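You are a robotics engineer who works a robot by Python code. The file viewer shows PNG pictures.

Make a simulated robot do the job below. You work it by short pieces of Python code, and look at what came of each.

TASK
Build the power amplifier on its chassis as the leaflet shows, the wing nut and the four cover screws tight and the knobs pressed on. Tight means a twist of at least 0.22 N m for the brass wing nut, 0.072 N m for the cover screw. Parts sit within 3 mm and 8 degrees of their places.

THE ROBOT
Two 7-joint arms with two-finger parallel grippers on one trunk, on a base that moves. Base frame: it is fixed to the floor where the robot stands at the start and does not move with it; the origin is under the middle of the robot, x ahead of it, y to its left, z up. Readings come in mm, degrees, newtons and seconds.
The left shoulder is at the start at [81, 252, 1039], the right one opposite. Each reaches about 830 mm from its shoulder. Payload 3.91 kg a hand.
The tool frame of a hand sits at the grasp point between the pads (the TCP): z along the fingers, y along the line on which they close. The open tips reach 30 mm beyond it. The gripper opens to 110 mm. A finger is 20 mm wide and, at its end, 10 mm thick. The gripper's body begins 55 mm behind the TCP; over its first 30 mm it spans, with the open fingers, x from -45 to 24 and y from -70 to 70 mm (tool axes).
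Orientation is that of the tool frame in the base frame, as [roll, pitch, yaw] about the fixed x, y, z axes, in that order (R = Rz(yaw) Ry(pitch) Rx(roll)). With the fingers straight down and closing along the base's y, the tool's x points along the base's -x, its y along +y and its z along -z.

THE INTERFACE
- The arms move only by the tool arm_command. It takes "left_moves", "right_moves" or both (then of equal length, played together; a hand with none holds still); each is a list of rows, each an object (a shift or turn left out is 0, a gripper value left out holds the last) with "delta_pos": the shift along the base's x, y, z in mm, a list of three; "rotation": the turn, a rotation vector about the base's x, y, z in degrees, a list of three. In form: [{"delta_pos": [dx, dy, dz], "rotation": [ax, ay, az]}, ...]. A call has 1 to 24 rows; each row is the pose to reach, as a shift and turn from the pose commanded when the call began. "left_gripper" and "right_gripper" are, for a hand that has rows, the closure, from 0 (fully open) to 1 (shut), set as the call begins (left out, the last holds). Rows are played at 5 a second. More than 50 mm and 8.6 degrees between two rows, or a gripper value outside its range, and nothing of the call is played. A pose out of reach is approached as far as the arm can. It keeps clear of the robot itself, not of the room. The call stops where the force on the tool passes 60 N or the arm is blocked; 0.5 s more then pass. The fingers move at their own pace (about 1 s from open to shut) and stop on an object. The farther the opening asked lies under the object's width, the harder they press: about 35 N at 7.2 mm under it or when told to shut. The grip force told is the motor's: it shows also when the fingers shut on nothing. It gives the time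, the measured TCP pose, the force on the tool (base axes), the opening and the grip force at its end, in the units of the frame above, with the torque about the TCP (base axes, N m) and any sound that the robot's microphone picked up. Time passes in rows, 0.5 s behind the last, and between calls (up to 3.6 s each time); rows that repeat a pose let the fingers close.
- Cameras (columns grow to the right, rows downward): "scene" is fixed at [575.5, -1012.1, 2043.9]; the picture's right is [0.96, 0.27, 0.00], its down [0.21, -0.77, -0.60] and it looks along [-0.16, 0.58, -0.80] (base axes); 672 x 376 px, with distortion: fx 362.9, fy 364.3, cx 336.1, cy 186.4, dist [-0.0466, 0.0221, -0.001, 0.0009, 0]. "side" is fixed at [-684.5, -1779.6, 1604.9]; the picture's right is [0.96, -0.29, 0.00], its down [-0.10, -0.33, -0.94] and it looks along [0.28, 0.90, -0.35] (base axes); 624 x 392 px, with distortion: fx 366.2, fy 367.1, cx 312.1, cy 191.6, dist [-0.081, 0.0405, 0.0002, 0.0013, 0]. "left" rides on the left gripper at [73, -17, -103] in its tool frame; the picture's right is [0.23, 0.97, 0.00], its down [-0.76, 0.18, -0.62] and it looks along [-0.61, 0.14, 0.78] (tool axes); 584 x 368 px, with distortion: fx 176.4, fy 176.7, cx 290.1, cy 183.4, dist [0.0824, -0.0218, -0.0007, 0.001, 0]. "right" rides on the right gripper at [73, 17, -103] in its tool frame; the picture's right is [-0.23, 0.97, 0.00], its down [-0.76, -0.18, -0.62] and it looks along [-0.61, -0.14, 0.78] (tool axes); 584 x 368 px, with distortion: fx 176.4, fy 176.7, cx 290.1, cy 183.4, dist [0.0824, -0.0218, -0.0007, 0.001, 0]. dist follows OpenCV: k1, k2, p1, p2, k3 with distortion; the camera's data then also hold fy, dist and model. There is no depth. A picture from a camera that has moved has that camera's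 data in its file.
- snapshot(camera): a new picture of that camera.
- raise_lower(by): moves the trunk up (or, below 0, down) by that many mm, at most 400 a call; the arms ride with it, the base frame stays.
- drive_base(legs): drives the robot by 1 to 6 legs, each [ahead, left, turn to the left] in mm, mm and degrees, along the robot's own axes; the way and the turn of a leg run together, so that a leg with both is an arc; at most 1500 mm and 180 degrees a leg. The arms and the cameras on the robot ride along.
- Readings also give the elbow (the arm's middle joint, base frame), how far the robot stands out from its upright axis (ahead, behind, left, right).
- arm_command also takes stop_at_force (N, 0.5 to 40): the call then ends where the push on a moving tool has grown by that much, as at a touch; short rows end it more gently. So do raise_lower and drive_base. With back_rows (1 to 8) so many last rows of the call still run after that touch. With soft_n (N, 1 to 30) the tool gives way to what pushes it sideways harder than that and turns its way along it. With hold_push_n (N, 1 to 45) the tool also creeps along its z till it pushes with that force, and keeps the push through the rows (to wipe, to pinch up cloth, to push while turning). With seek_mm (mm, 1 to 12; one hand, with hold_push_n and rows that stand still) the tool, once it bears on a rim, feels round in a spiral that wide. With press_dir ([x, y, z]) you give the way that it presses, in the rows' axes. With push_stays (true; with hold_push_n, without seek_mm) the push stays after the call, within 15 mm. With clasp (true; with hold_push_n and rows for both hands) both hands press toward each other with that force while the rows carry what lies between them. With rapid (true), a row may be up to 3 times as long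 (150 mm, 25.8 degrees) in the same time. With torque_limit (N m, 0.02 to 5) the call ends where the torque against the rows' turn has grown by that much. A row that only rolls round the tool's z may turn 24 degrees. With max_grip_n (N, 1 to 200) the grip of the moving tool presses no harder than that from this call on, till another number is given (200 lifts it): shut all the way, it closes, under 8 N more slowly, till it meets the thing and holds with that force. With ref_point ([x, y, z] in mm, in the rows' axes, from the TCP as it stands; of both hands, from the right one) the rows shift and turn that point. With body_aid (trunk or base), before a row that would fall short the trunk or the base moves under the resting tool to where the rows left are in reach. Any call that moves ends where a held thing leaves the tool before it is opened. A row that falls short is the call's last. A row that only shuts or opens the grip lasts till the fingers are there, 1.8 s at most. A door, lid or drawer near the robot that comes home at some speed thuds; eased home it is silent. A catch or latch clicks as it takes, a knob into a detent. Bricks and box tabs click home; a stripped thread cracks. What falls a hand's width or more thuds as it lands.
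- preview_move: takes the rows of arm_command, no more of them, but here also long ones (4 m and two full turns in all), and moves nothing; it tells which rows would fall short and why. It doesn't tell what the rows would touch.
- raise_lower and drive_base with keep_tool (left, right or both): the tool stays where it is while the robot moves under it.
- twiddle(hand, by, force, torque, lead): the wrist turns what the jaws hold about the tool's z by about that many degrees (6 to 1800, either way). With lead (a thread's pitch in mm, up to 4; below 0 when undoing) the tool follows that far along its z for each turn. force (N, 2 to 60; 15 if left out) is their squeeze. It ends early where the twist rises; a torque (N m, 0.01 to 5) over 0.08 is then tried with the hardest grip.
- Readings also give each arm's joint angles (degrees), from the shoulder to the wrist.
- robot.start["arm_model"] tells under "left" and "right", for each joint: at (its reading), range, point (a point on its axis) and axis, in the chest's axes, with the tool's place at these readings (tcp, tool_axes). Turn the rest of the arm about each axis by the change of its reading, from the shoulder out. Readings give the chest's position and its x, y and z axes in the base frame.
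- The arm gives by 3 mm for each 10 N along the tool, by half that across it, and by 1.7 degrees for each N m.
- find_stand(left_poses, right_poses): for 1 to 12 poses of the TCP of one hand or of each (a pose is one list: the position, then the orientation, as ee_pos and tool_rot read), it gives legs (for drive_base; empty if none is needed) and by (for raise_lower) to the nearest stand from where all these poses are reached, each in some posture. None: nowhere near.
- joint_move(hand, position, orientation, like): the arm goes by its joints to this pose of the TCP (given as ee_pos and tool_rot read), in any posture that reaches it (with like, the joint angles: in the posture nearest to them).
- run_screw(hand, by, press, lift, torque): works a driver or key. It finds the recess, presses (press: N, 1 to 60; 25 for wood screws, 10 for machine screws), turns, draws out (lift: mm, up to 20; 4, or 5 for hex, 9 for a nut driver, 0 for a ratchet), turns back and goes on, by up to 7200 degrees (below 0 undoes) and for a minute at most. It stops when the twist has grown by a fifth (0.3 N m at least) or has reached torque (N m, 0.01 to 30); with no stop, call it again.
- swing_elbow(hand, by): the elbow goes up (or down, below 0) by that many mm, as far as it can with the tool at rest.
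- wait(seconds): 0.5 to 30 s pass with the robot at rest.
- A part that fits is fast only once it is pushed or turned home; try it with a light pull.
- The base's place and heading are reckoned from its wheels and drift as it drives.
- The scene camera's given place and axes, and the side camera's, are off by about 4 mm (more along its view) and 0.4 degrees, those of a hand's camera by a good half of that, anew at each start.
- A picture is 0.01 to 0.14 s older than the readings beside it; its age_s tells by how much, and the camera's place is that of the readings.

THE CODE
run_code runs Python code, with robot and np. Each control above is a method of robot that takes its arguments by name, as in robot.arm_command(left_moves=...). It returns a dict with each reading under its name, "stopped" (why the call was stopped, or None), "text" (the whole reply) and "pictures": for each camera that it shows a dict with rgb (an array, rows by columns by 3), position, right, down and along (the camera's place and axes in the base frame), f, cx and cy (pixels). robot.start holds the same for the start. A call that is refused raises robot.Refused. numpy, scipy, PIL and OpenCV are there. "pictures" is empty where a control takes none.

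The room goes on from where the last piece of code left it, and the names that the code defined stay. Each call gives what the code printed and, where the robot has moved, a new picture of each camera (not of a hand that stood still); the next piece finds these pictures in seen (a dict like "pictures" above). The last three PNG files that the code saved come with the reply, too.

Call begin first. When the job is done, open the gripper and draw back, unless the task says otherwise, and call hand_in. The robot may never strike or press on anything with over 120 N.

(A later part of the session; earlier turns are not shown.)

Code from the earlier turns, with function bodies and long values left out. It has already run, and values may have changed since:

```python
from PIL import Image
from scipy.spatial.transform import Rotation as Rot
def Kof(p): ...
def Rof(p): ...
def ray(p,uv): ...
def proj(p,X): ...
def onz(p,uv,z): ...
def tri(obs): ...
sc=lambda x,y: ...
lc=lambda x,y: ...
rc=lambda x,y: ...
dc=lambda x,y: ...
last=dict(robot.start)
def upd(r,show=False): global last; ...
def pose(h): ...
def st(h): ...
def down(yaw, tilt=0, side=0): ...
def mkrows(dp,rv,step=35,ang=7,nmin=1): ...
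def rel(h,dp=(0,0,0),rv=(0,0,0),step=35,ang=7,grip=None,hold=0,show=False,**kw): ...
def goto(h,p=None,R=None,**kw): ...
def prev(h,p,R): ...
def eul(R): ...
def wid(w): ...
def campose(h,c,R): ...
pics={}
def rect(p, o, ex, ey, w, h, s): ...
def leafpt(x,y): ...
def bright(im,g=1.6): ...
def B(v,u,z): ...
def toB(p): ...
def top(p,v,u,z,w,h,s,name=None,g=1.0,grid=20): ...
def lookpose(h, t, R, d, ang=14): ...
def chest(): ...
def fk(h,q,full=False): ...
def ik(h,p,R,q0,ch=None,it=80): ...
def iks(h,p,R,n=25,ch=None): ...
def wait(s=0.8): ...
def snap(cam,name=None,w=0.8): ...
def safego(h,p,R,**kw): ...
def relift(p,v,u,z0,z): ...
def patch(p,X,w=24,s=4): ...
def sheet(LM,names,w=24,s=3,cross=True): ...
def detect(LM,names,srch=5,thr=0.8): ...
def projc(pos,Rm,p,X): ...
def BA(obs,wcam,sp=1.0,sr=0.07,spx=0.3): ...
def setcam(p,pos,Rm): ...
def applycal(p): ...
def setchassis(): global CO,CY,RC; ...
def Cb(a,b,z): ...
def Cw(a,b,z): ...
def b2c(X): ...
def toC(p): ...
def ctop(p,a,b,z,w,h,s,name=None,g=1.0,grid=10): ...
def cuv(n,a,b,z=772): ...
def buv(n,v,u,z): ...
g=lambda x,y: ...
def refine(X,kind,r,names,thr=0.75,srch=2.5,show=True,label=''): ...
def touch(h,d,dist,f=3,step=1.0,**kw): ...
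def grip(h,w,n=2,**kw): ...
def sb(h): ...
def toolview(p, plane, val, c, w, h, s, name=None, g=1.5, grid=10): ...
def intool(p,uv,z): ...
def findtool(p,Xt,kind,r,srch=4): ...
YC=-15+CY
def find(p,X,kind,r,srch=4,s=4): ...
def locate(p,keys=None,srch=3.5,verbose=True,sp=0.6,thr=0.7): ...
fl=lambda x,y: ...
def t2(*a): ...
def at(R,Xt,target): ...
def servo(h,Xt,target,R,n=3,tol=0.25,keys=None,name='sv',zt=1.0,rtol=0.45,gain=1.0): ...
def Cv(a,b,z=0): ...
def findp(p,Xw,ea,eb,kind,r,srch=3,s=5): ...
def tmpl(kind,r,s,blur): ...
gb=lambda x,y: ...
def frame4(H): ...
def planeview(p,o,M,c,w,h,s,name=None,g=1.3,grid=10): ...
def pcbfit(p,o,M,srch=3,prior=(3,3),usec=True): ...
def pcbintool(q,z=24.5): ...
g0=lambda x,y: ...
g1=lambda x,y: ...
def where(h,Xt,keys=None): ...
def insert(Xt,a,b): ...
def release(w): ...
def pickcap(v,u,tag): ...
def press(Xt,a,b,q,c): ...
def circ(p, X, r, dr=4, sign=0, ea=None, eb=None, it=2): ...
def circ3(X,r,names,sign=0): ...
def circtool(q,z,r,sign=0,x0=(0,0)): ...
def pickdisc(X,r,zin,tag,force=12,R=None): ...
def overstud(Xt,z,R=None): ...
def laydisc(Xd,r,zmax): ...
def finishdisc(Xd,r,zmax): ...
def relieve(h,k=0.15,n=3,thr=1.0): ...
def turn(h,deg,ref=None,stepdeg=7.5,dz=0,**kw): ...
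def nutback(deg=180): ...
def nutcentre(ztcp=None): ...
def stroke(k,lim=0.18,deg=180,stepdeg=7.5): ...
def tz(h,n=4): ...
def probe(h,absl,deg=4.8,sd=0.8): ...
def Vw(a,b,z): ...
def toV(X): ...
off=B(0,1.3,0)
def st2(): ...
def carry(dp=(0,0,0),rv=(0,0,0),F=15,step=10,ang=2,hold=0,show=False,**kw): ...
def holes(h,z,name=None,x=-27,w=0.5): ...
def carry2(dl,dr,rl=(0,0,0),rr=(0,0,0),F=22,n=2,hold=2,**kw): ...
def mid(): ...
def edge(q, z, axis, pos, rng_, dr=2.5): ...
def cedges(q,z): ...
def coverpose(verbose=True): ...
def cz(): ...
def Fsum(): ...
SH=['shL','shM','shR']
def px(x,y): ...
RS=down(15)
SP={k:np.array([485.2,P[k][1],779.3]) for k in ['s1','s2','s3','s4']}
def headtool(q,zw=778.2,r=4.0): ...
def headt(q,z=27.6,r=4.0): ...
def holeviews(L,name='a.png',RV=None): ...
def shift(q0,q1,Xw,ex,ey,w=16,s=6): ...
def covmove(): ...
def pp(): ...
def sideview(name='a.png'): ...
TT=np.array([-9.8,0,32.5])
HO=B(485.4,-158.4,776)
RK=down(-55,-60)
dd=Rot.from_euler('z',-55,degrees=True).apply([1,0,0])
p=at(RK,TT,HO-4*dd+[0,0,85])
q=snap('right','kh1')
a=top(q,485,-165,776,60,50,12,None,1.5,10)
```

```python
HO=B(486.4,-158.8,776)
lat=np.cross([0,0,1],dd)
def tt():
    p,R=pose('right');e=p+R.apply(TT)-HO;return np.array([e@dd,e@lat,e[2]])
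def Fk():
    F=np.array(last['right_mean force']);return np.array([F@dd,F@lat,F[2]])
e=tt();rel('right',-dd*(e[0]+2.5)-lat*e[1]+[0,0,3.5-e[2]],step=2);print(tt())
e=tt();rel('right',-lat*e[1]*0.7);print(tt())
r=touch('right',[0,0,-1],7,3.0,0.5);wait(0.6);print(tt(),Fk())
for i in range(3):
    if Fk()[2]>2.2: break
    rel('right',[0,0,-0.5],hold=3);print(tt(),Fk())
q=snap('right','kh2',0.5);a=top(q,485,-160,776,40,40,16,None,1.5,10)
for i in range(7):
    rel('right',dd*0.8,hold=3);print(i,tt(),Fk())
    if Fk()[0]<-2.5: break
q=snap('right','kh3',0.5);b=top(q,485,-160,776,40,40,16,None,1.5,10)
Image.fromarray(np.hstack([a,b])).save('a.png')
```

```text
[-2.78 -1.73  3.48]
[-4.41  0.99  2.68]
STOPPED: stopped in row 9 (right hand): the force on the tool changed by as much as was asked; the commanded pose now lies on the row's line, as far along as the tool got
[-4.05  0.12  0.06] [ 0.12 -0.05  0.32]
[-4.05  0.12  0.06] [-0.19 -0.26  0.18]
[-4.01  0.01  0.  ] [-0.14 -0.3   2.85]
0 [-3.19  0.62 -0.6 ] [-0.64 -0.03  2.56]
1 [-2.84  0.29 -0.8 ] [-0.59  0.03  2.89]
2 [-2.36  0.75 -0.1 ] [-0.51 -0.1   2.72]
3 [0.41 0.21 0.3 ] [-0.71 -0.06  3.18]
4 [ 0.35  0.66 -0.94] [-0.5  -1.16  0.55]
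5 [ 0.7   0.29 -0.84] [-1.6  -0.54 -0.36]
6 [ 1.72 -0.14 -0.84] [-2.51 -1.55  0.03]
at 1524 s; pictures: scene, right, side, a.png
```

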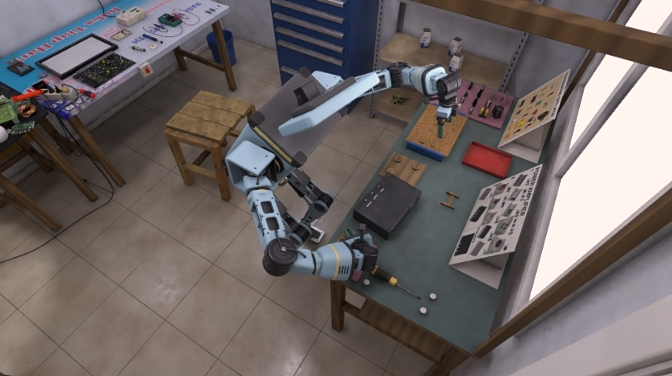

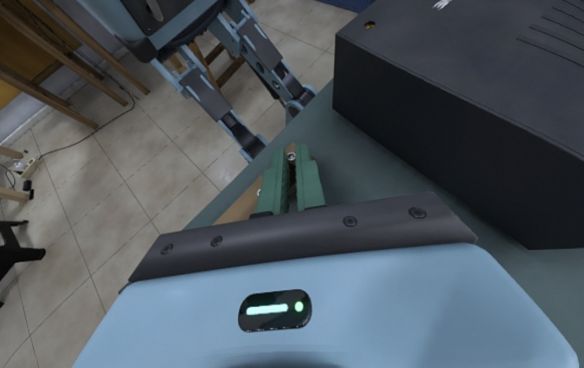

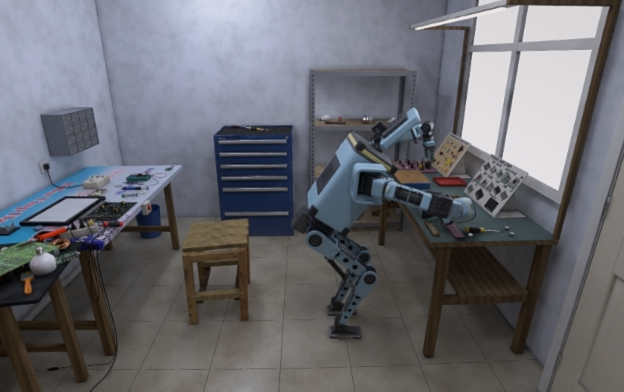

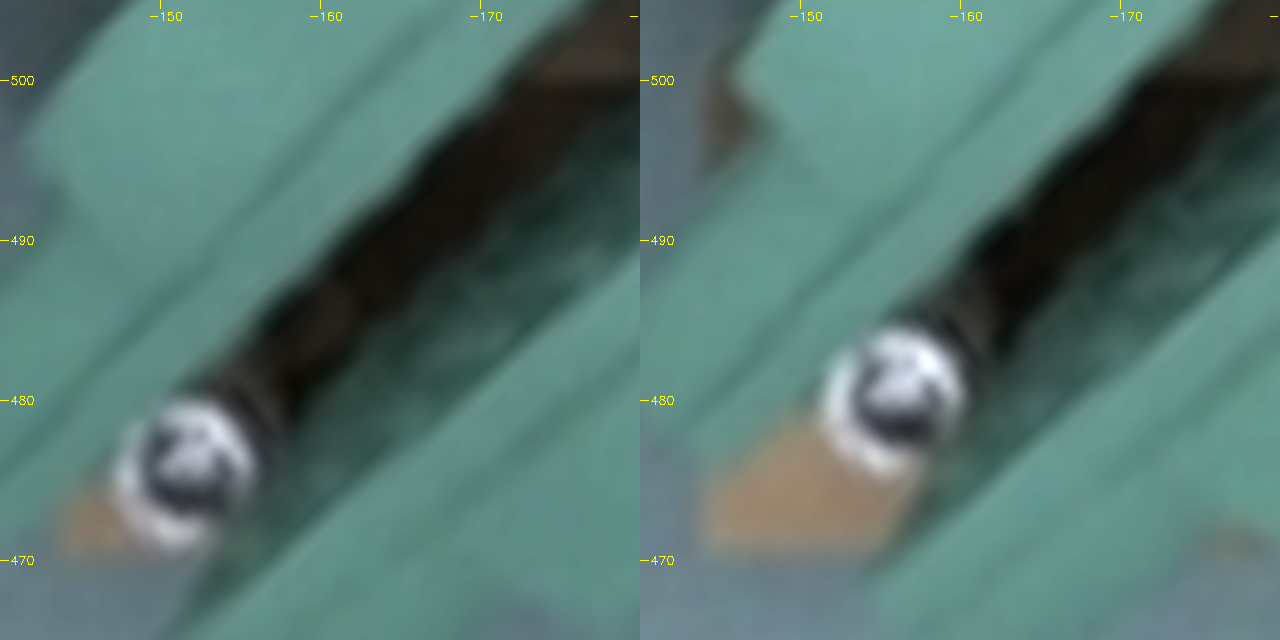

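```python
PP=np.array([-0.3,0,28.5])
def ph():
    p,R=pose('right');e=p+R.apply(PP)-HO;return np.array([e@dd,e@lat,e[2]])
def settle(n=4,fz=1.0):
    for i in range(n):
        F=Fk()
        if F[2]>fz and abs(F[1])<1.2: break
        rel('right',lat*F[1]*0.25+[0,0,-0.5 if F[2]<=fz else 0],hold=3)
    return Fk()
print(ph(),settle(5),ph())
th=60
for th2 in [55,50,45,40]:
    R0=pose('right')[1];rv=(down(-55,-th2)*down(-55,-th).inv()).as_rotvec(degrees=True)
    dz=(10*np.sin(np.radians(th2))+1.5*np.cos(np.radians(th2)))-(10*np.sin(np.radians(th))+1.5*np.cos(np.radians(th)))
    e=ph();dx=np.clip(0.5-e[0],-0.5,0.5)*0.7
    r=rel('right',dd*dx+[0,0,dz],rv,ang=1.0,hold=3,ref_point=R0.apply(PP).tolist());th=th2
    F=Fk();print(th,ph(),F,settle(2),ph(),last['right_width'])
    if np.linalg.norm(F)>9: break
q=snap('right','kh3',0.5);a=top(q,485,-160,776,40,40,16,None,1.5,10);b=toolview(q,'z',27.6,(0,0),40,40,16,None,1.8,5)
Image.fromarray(np.hstack([a,b])).save('a.png')
```

```text
[ 0.51 -0.24  9.39] [-0.58 -1.07  2.95] [ 0.42 -0.89  8.89]
55 [-0.92 -1.02  9.79] [-2.34  0.39  5.75] [-2.34  0.39  5.75] [-0.92 -1.02  9.79] 8.1
50 [ 0.29 -0.    7.41] [-3.18 -1.08  3.27] [-3.18 -1.08  3.27] [ 0.29 -0.    7.41] 8.1
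45 [ 0.07 -0.31  7.71] [-2.9  -1.78  3.48] [-3.88  0.9   2.96] [ 0.32 -0.46  7.71] 8.1
40 [ 0.89 -0.91  7.78] [-3.09  0.89  2.64] [-3.09  0.89  2.64] [ 0.89 -0.91  7.78] 8.1
at 1535 s; pictures: scene, right, side, a.png
```

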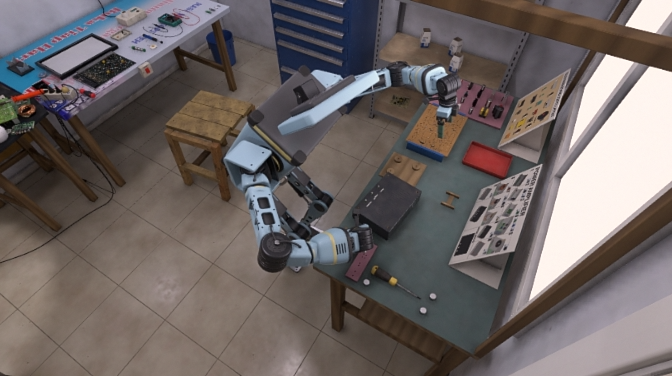

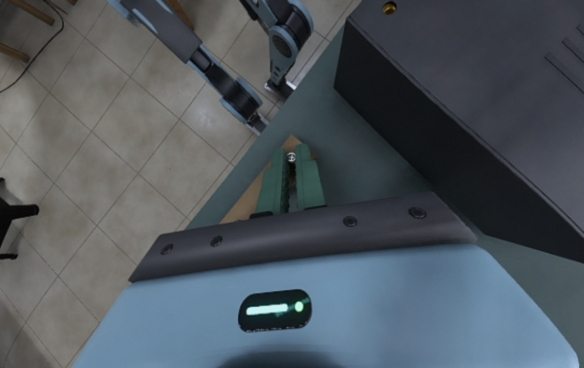

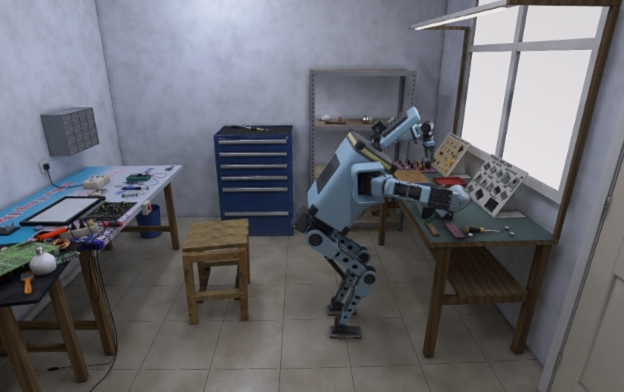

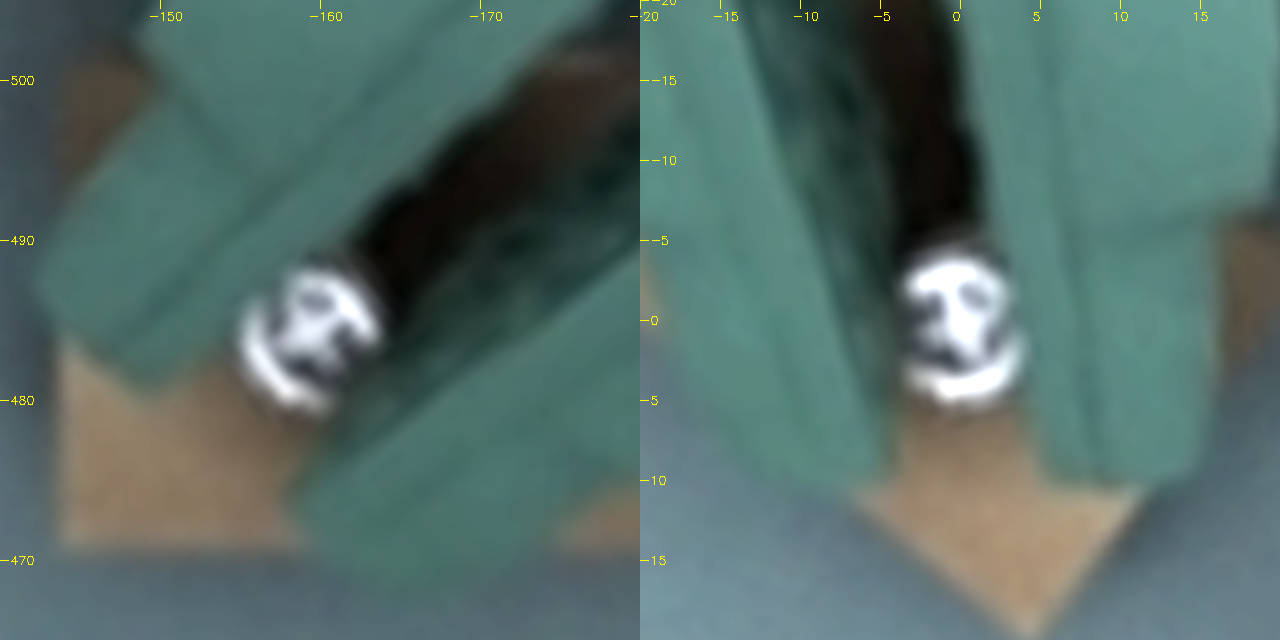

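```python
for th2 in [34,28,22,16,10,5,0]:
    R0=pose('right')[1];rv=(down(-55,-th2)*down(-55,-th).inv()).as_rotvec(degrees=True)
    dz=(10*np.sin(np.radians(th2))+1.5*np.cos(np.radians(th2)))-(10*np.sin(np.radians(th))+1.5*np.cos(np.radians(th)))
    F=Fk();dx=0.2*(F[0]+2.5) if F[0]<-3.5 else 0
    r=rel('right',dd*dx+[0,0,dz+(0.4 if F[2]>4 else 0)],rv,ang=1.0,hold=3,ref_point=R0.apply(PP).tolist());th=th2
    F=Fk();print(th,ph(),F,settle(2,0.3),ph(),last['right_width'])
    if np.linalg.norm(F)>9: break
if th==0:
    relieve('right',n=2,thr=1.5)
    rel('right',[0,0,0.8]);grip('right',18,3);rel('right',[0,0,8],step=2)
q=snap('right','kh3',0.5);a=top(q,485,-175,778.5,70,40,12,None,1.5,10)
Image.fromarray(a).save('a.png');st('right')
```

```text
34 [ 0.75 -1.92  6.2 ] [-3.63  0.93  3.15] [-3.63  0.93  3.15] [ 0.75 -1.92  6.2 ] 8.1
28 [ 0.61 -2.22  5.22] [-3.39  0.67  2.56] [-3.39  0.67  2.56] [ 0.61 -2.22  5.22] 8.1
22 [-0.58 -0.39  5.38] [-4.66  1.28  4.45] [-4.16 -0.65  3.01] [-0.11 -0.41  5.42] 8.1
16 [-0.13 -0.76  4.41] [-3.8  -1.68  5.53] [-2.76  0.45  2.87] [-0.1  -0.88  4.41] 8.1
10 [-0.93 -0.81  2.57] [-3.32  0.15  2.29] [-3.32  0.15  2.29] [-0.93 -0.81  2.57] 8.1
5 [-1.63 -1.38  1.78] [-2.81  0.52  3.31] [-2.81  0.52  3.31] [-1.63 -1.38  1.78] 8.1
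0 [-0.87 -0.54  1.6 ] [-2.62  0.01  4.83] [-2.62  0.01  4.83] [-0.87 -0.54  1.6 ] 8.1
right pos [ 426.2 -280.2  814.5] rot [179.9  -0.1 125.1] F [-0.5  0.8  0.3] T [0.01, 0.0, 0.03] w 18.1 g 0.0 q [ 146   39 -119  126   95  -68  122]
at 1558 s; pictures: scene, right, side, a.png
```

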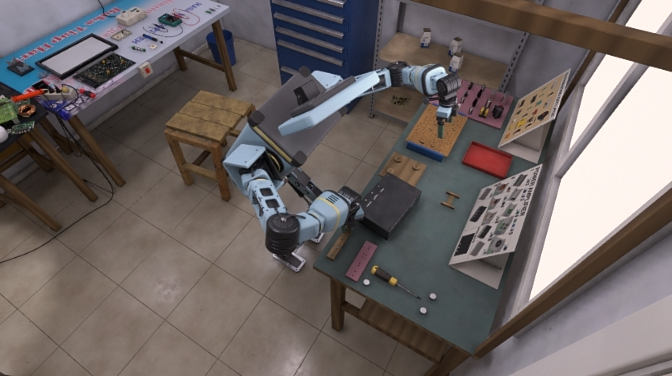

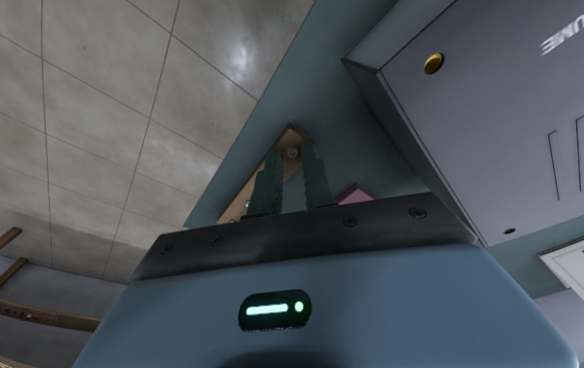

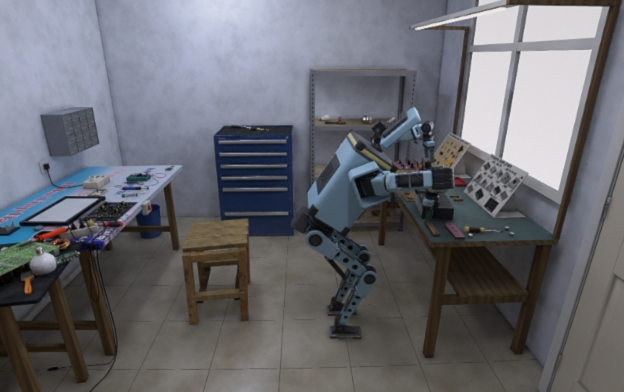

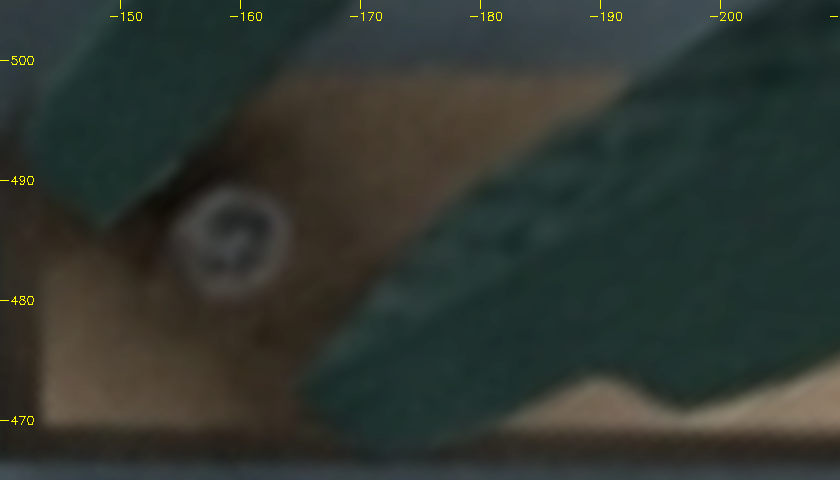

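```python
rel('right',[0,0,70],step=15)
goto('right',B(540,-380,990),down(0))
goto('left',Cw(0,150,930),down(YC-90))
holeviews([(72,108),(-72,108),(-67.9,-20.3),(-72,-108)])
for i in range(4):
    q=pics['hv%d'%i];print(toB(q['position']-q['pos0']))
goto('left',Cw(0,100,930));goto('left',B(650,380,1000),down(-15,10))
```

```text
[ 0.97 -2.52  0.53]
[ 1.01 -1.22  0.66]
[ 1.03 -1.82  1.23]
[ 0.76 -0.54  0.55]
at 1578 s; pictures: scene, right, left, side, a.png
```

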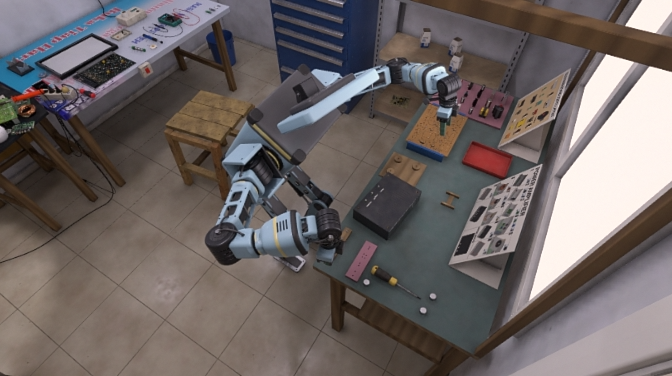

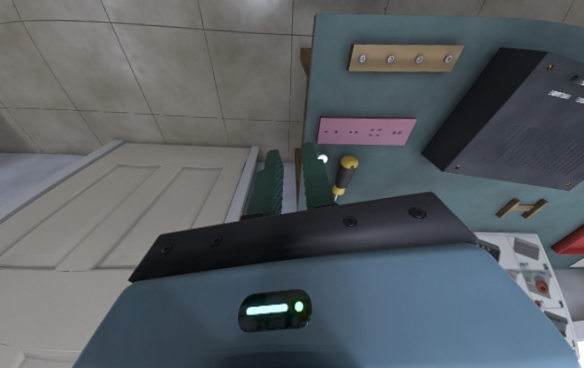

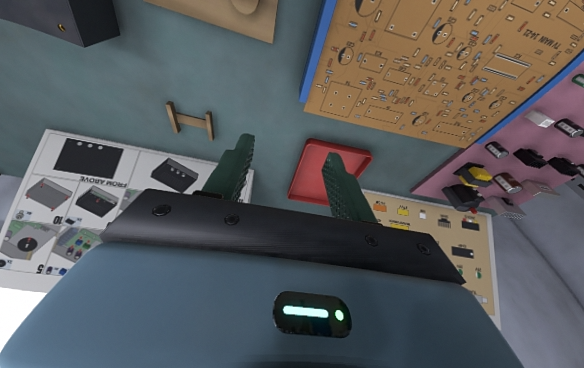

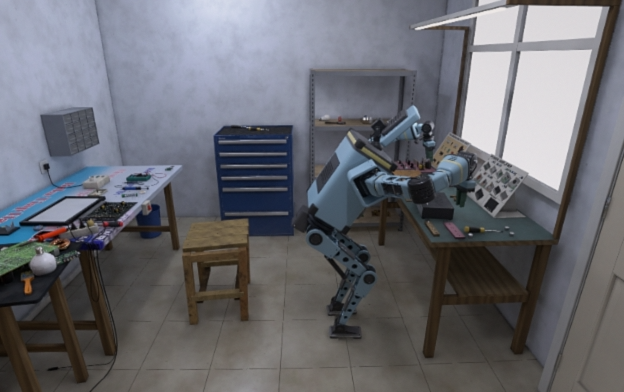

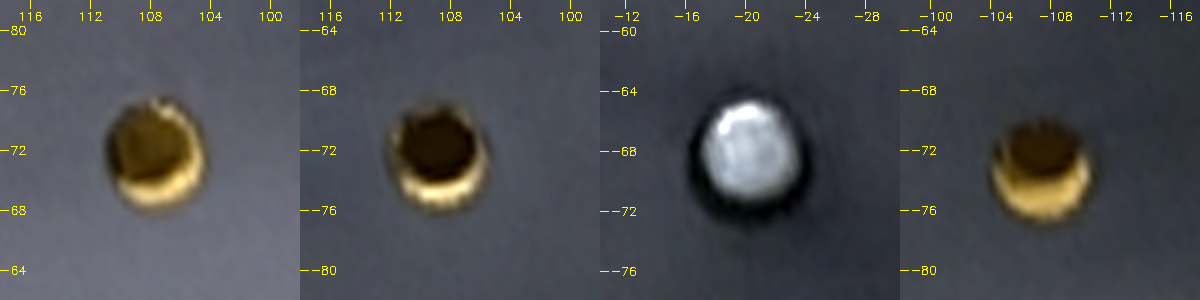

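```python
def flush(b):
    goto('left',Cw(-101,b,900),down(YC),grip=wid(12))
    goto('left',Cw(-100,b,850)+off,step=10,stop_at_force=6)
    for i in range(14):
        rel('left',Cv(0.5 if i else 2.5,0,0),hold=3);F=RC.inv().apply(toB(last['left_mean force']))
        if F[0]<-4: break
    print(toC(pose('left')[0]),F)
    rel('left',Cv(-6,0,0),step=2);rel('left',[0,0,50],step=15)
goto('left',Cw(-60,100,930),down(YC))
flush(-50);flush(50)
goto('left',Cw(-60,20,900),down(YC-90))
holeviews([(-72,-108),(-67.9,-20.3),(-72,108),(72,108)])
goto('left',Cw(0,200,930));goto('left',B(650,380,1000),down(-15,10))
```

```text
[-95.75 -48.06 849.  ] [-5.37  0.12  0.21]
[-95.99  51.39 850.1 ] [-6.34  0.98  0.67]
at 1626 s; pictures: scene, side, a.png
```

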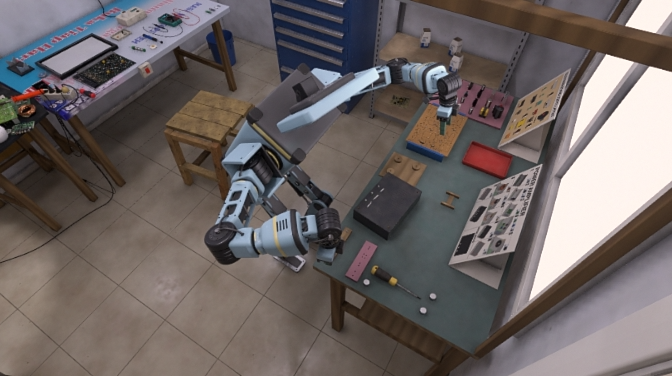

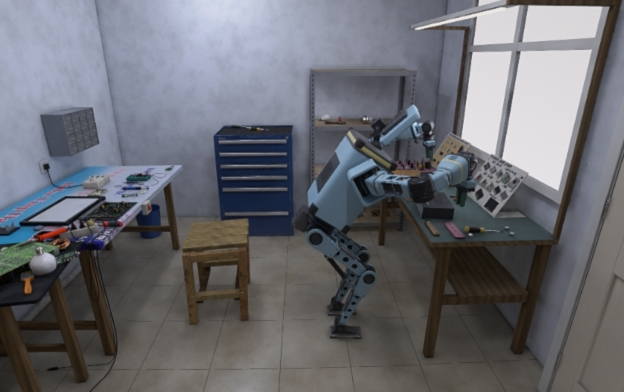

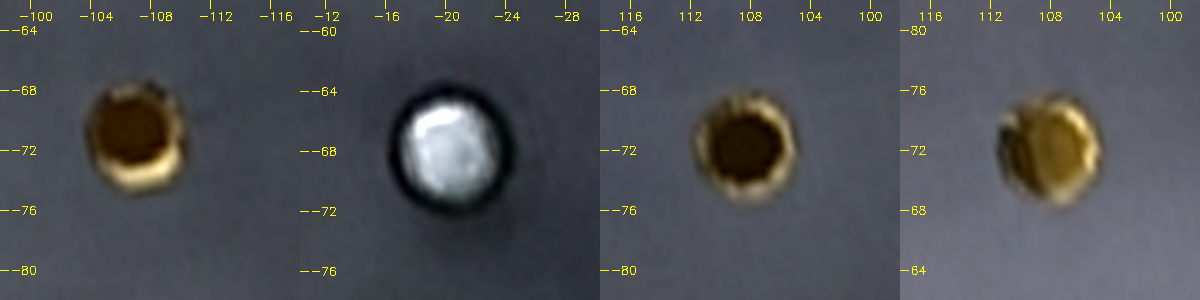

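```python
def pickscrew(k,tag):
    X=SP[k]+[0.9,-0.6,0]
    goto('right',B(X[0],X[1],880),RS,grip=wid(18))
    goto('right',B(X[0],X[1],812),RS,step=12,stop_at_force=6)
    q=snap('right',tag+'a');z=q['pt'][2]-778.4;c=circtool(q,z,4.0,0);print('seen',c)
    if np.hypot(*c[0][:2])>0.7: rel('right',RS.apply([c[0][0],c[0][1],0]))
    touch('right',[0,0,-1],12,3.5,0.5)
    for i in range(3):
        q=snap('right',tag+'b');c=circtool(q,27.6,4.0,0);print('at strip',c,last['right_ee_pos'][2],last['right_mean force'])
        if abs(c[0][0])<0.8 and abs(c[0][1])<0.6: break
        rel('right',RS.apply([c[0][0],c[0][1],0])*0.9+[0,0,2.0]);touch('right',[0,0,-1],5,3.5,0.5)
    a=toolview(q,'z',27.6,(0,0),30,30,14,None,1.5,5)
    grip('right',0,5,max_grip_n=30);wait(0.6);print('grip',last['right_width'],last['right_gripper_force'],last['right_mean force'])
    rel('right',[0,0,4],step=0.7);rel('right',[0,0,22],step=2)
    q=snap('right',tag+'c');b=toolview(q,'z',27.6,(0,0),30,30,14,None,1.5,5);print('w',last['right_width'])
    Image.fromarray(np.hstack([a,b])).save('a.png')
    return c[0]
hd=pickscrew('s1','ps1');st('right')
TIP=np.array([hd[0],0.05,40.0])
RH=down(YC+180)
rel('right',[0,0,70],step=20)
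goto('right',at(down(90),TIP,Cw(-72,-108,870))+off,down(90),step=25)
goto('right',at(RH,TIP,Cw(-72,-108,870))+off,RH,step=25)
goto('right',at(RH,TIP,Cw(-72,-108,838))+off,RH,step=8);st('right')
print([l for l in last['text'].split('\n') if 'allow' in l])
q=snap('right','sp3');locate(q,SH);print('tip',toC(q['pt']+q['Rt'].apply(TIP)))
a=ctop(q,-72,-108,835,40,40,16,None,1.8,4);b=toolview(q,'z',27.6,(0,0),40,40,16,None,1.8,5)
Image.fromarray(np.hstack([a,b])).save('b.png')
```

```text
seen (array([ 1.34,  1.56, 33.24]), np.float64(3.28), 76)
STOPPED: stopped in row 16 (right hand): the force on the tool changed by as much as was asked; the commanded pose now lies on the row's line, as far along as the tool got
at strip (array([ 0.41, -0.6 , 27.6 ]), np.float64(3.35), 69) 805.6 [0.1, -0.21, -0.1]
STOPPED: stopped in row 9 (right hand): the force on the tool changed by as much as was asked; the commanded pose now lies on the row's line, as far along as the tool got
at strip (array([ 0.34, -0.91, 27.6 ]), np.float64(3.35), 66) 806.3 [0.22, -0.38, 0.5]
STOPPED: stopped in row 9 (right hand): the force on the tool changed by as much as was asked; the commanded pose now lies on the row's line, as far along as the tool got
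at strip (array([-0.15,  0.65, 27.6 ]), np.float64(3.34), 71) 806.0 [0.17, 0.18, 0.2]
STOPPED: stopped in row 9 (right hand): the force on the tool changed by as much as was asked; the commanded pose now lies on the row's line, as far along as the tool got
grip 7.7 27.8 [-0.36, 0.27, -0.12]
w 7.7
right pos [ 427.3 -278.9  832.3] rot [-180.    -0.1 -165.1] F [ 0.2 -0.2  0.1] T [-0.02, 0.0, -0.01] w 7.7 g 27.9 q [ 134   42 -105  125   92  -79   52]
right pos [ 454.1 -197.8  878.4] rot [179.9   0.2 -23.4] F [-0.2  0.3  0.5] T [-0.01, 0.07, -0.03] w 7.7 g 27.9 q [129  28 -92 117  95 -89 -82]
["right joints allow a turn about the tool's z of: [270.0, -90.0]"]
located ['shL', 'shM', 'shR'] [-0.53 -1.55  0.22] res px 0.15
tip [ -71.94 -108.26  838.97]
at 1662 s; pictures: scene, right, side, a.png, b.png
```

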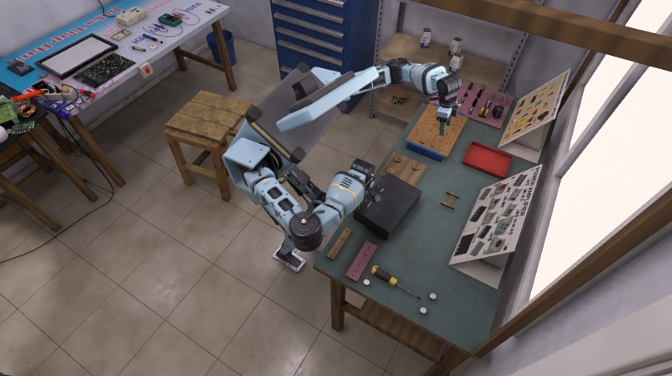

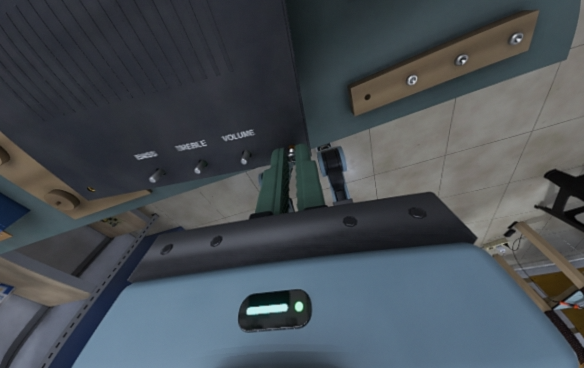

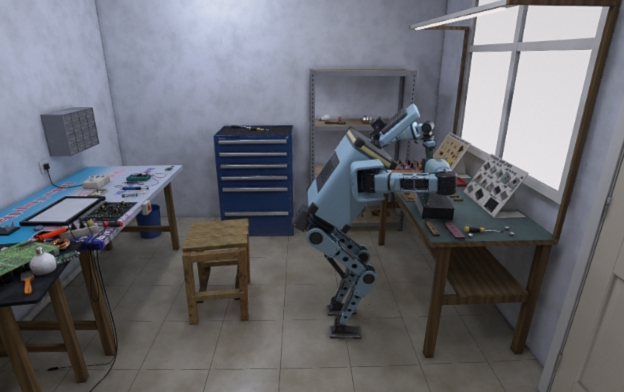

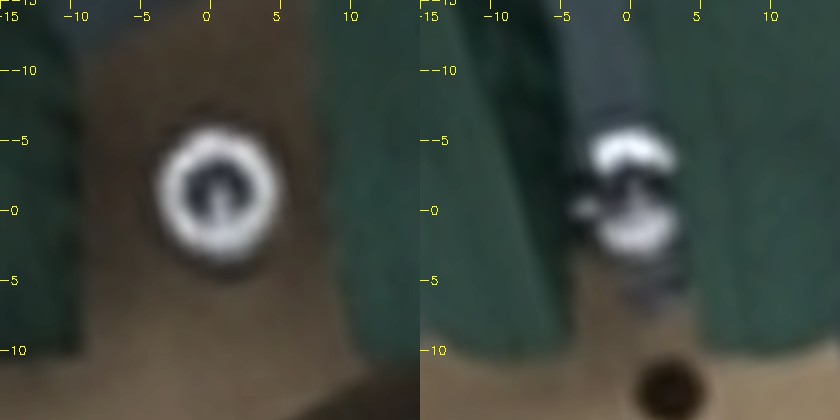

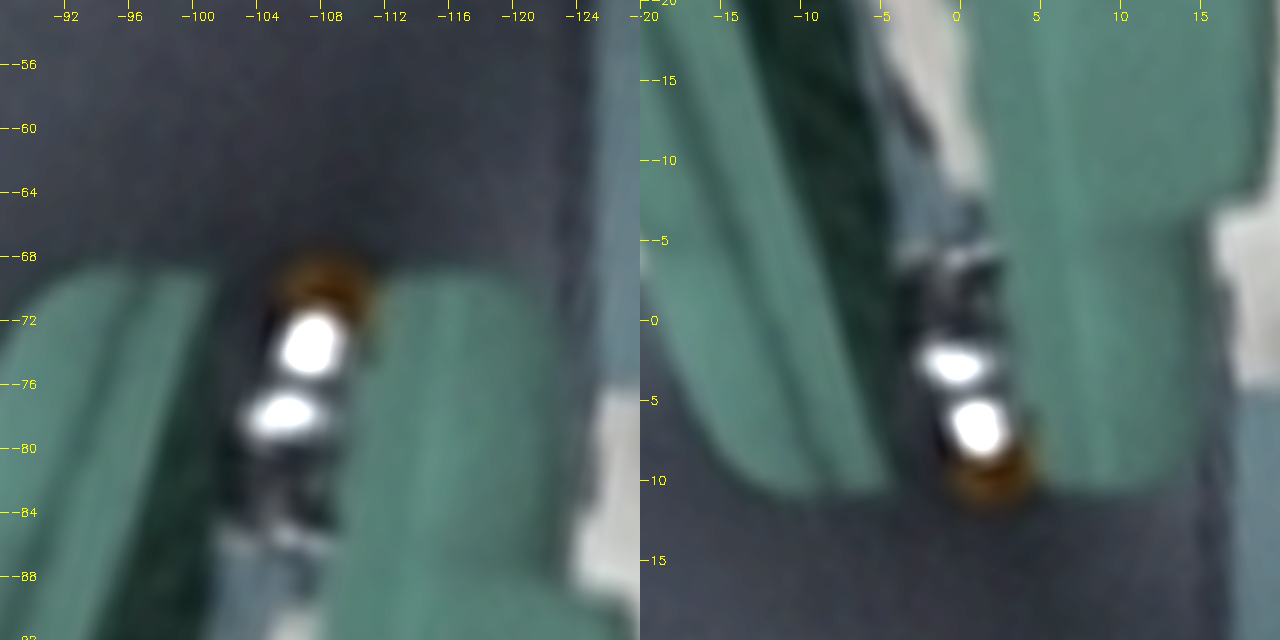

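```python
TIP=np.array([-1.0,0.05,40.0])
def room(h):
    import re
    l=[l for l in last['text'].split('\n') if l.startswith(h+' joints allow')]
    return [float(x) for x in re.findall(r'-?\d+\.\d+',l[0])] if l else None
q=servo('right',TIP,Cw(-72,-107.8,835.5),RH,n=4,tol=0.35,keys=SH,name='sp3',zt=1.5)
r=touch('right',[0,0,-1],7,3.0,0.4);st('right');print(room('right'))
q=snap('right','sp4');locate(q,SH);print('tip',toC(q['pt']+q['Rt'].apply(TIP)),last['right_mean force'])
a=toolview(q,'z',27.6,(0,0),30,30,14,None,1.8,5)
r=rel('right',[0,0,0],hold=5,hold_push_n=3);st('right')
q=snap('right','sp4');locate(q,SH);print('tip',toC(q['pt']+q['Rt'].apply(TIP)),last['right_mean force'])
b=toolview(q,'z',27.6,(0,0),30,30,14,None,1.8,5)
Image.fromarray(np.hstack([a,b])).save('a.png')
```

```text
located ['shL', 'shM', 'shR'] [-0.48 -1.61  0.3 ] res px 0.14
 err C [ 0.73  0.49 -3.56] rot [ 0.15 -0.19 -0.  ]
located ['shL', 'shM', 'shR'] [ 0.71 -1.34  0.27] res px 0.15
 err C [ 0.09 -0.25  0.62] rot [ 0.13 -0.18  0.08]
STOPPED: stopped in row 18 (right hand): the force on the tool changed by as much as was asked; the commanded pose now lies on the row's line, as far along as the tool got
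right pos [ 454.2 -197.8  866.5] rot [179.8   0.2 -23.4] F [-1.6 -1.1 -0.5] T [-0.02, 0.01, 0.03] w 7.7 g 28.3 q [128  28 -92 117  94 -88 -82]
[250.0, -90.0]
located ['shL', 'shM', 'shR'] [-0.31 -1.31  0.4 ] res px 0.36
tip [ -72.52 -108.01  827.03] [-1.38, -0.78, -0.17]
right pos [ 454.2 -197.8  866.4] rot [179.8   0.2 -23.4] F [-2.4 -1.5  2.2] T [-0.04, 0.08, -0.01] w 7.7 g 28.1 q [128  28 -92 117  94 -88 -82]
located ['shL', 'shM', 'shR'] [-0.28 -1.44  0.6 ] res px 0.33
tip [ -72.44 -108.13  827.18] [-3.0, -1.37, 2.32]
at 1672 s; pictures: scene, right, side, a.png
```

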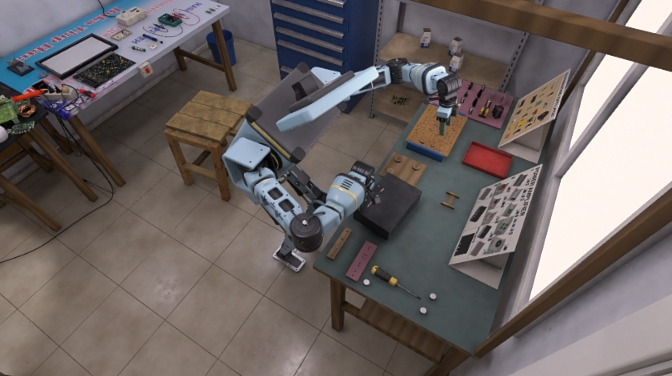

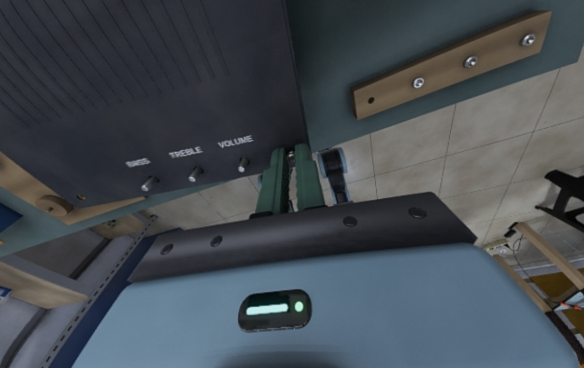

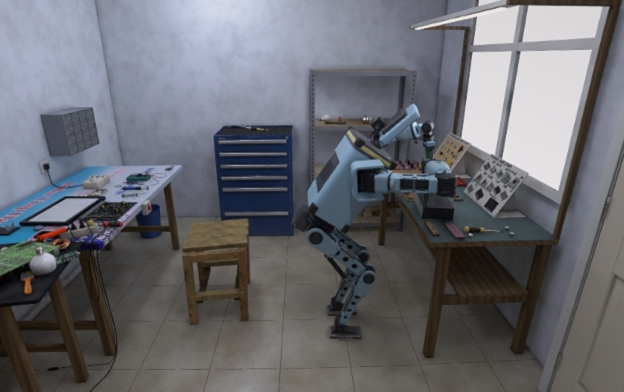

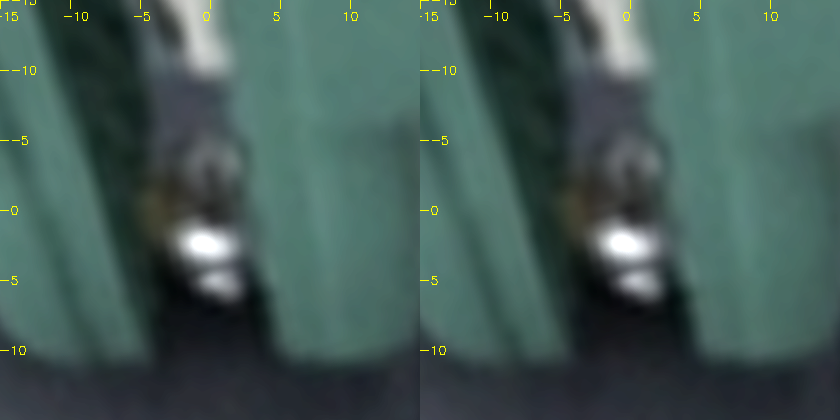

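```python
rel('right',[0,0,0.6]);relieve('right',k=0.2,n=3,thr=0.8);st('right')
r=rel('right',[0,0,0],hold=6,hold_push_n=3);st('right')
q=snap('right','sp4');locate(q,SH);print('tip',toC(q['pt']+q['Rt'].apply(TIP)),last['right_mean force'],last['right_ft_torque'])
toolview(q,'z',27.6,(0,0),30,30,20,'a.png',1.8,5)
```

```text
right pos [ 454.2 -197.8  866.4] rot [179.8   0.1 -23.4] F [-0.3 -0.3  1.9] T [-0.02, -0.01, 0.01] w 7.7 g 28.2 q [128  28 -92 117  94 -88 -82]
right pos [ 454.1 -197.8  866.4] rot [179.9   0.1 -23.4] F [-0.4 -1.1  2.9] T [0.01, 0.01, -0.02] w 7.7 g 28.0 q [128  28 -92 117  94 -88 -82]
located ['shL', 'shM', 'shR'] [-0.31 -1.28  0.47] res px 0.21
tip [ -72.49 -107.96  827.04] [-0.11, -0.16, 2.82] [0.01, -0.01, -0.02]
at 1679 s; pictures: scene, side, a.png
```

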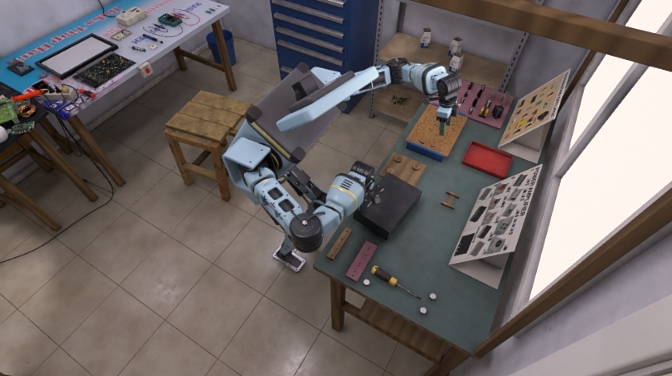

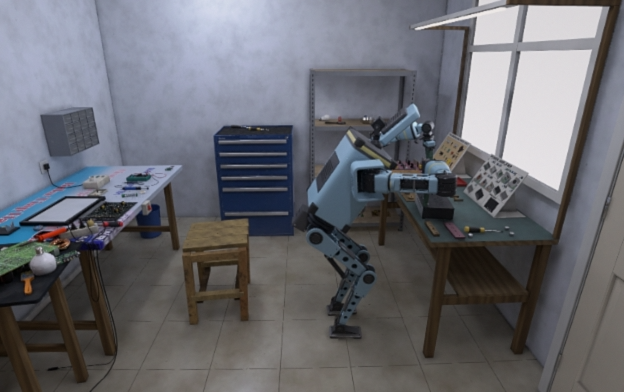

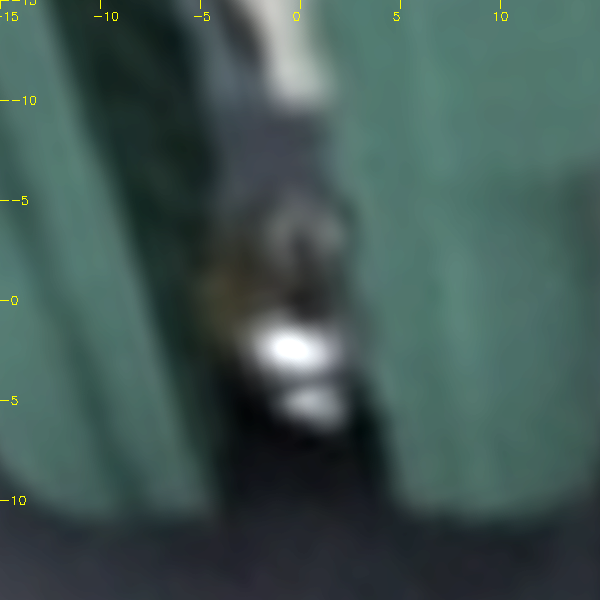

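```python
def sturn(h,deg,x0,push=3,tl=0.12):
    rm=room(h)
    if rm and rm[0]<deg+12: deg=rm[0]-15
    r=turn(h,deg,pose(h)[1].apply([x0,0,0]),10,hold_push_n=push,torque_limit=tl);st(h);return r
def pulltest(h,n=5):
    z0=last[h+'_ee_pos'][2]
    for i in range(n):
        rel(h,[0,0,0.5],hold=3);print('  pull',last[h+'_mean force'],last[h+'_ee_pos'][2])
        if last[h+'_mean force'][2]<-2.0: return True
    return False
rel('right',[0,0,0],hold=1);print(room('right'))
sturn('right',225,-1.0);wait(0.6);print(last['right_mean force'])
relieve('right',k=0.2,n=2,thr=1.5)
print(pulltest('right',6))
q=snap('right','sp5');locate(q,SH);print('tip',toC(q['pt']+q['Rt'].apply(TIP)));toolview(q,'z',27.6,(0,0),30,30,20,'a.png',1.8,5)
```

```text
[250.0, -90.0]
right pos [ 453.  -195.9  866.7] rot [179.7   0.2 111.2] F [ 0.3 -1.   2.6] T [0.01, -0.02, 0.02] w 7.7 g 28.9 q [124  28 -89 118  91 -91 144]
[0.48, -0.41, 2.97]
  pull [0.39, -0.09, 0.2] 866.7
  pull [0.17, -0.24, 0.24] 866.7
  pull [0.14, 0.05, -2.61] 866.7
True
located ['shM', 'shR'] [-0.09 -2.43  0.65] res px 0.08
tip [ -72.01 -108.91  827.  ]
at 1691 s; pictures: scene, right, side, a.png
```

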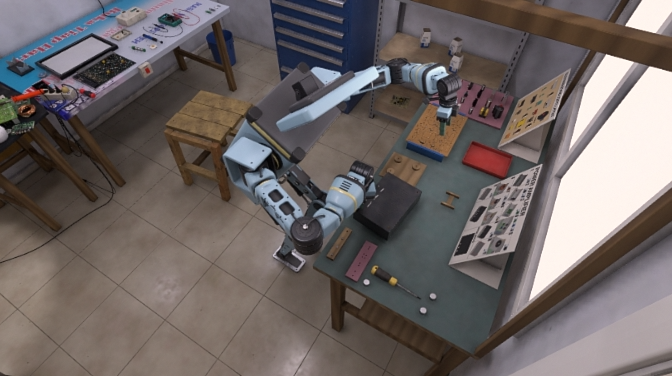

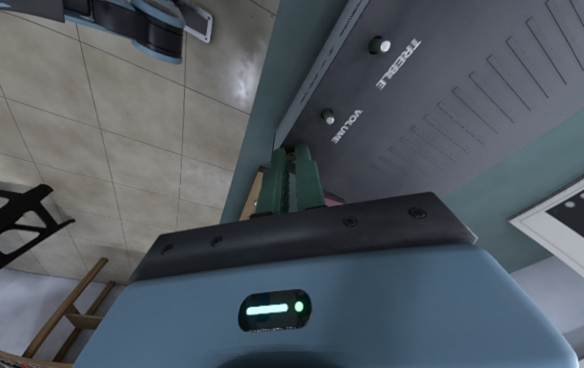

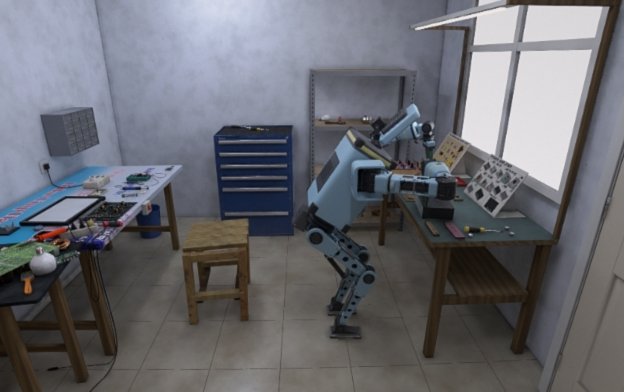

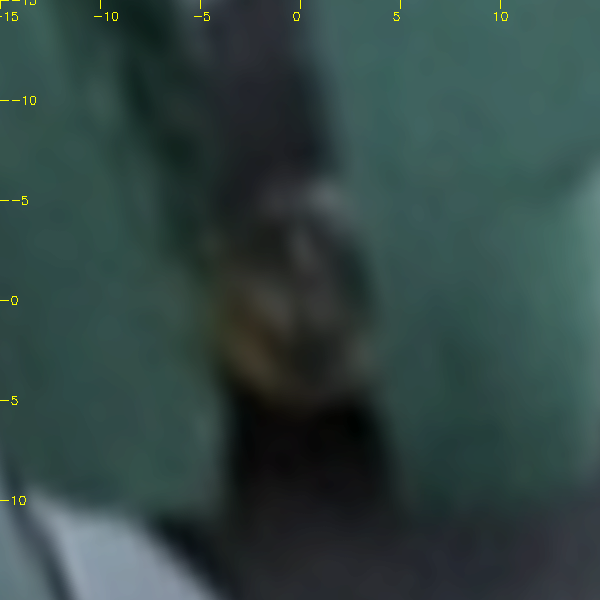

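```python
def restroke(h,x0,deg=225):
    rel(h,[0,0,-0.3]);grip(h,17,3)
    turn(h,-deg,pose(h)[1].apply([x0,0,0]),stepdeg=8.2) if deg<=190 else [turn(h,-deg/2,pose(h)[1].apply([x0,0,0]),stepdeg=8.2) for i in range(2)]
    q=snap(h,'rs0',0.5)
    a=toolview(q,'z',27.8,(0,0),30,30,14,None,1.8,5)
    grip(h,0,5,max_grip_n=20);relieve(h,k=0.2,n=2,thr=1.5);print('w',last[h+'_width'],last[h+'_mean force'])
    rel(h,[0,0,0]);sturn(h,deg,x0,push=2)
    relieve(h,k=0.2,n=2,thr=1.5);ok=pulltest(h,6)
    return a,ok
a,ok=restroke('right',-1.0);print(ok)
grip('right',20,3);rel('right',[0,0,25],step=5)
q=snap('right','sp6');locate(q,SH)
Image.fromarray(np.hstack([a,ctop(q,-72,-108,838,30,30,14,None,1.8,4)])).save('a.png')
```

```text
w 7.6 [0.52, -0.07, 0.22]
right pos [ 453.5 -196.7  866.8] rot [179.9   0.6 111.5] F [ 1.3 -3.1  3.1] T [-0.1, -0.01, -0.03] w 7.5 g 21.4 q [117  27 -81 118  87 -98 144]
  pull [0.58, -0.52, 0.13] 866.8
  pull [0.39, 0.07, 0.28] 866.8
  pull [0.39, 0.2, 0.08] 866.8
  pull [0.1, 0.24, -2.91] 866.8
True
located ['shM', 'shR'] [-0.29 -2.09  0.93] res px 0.12
at 1718 s; pictures: scene, right, side, a.png
```

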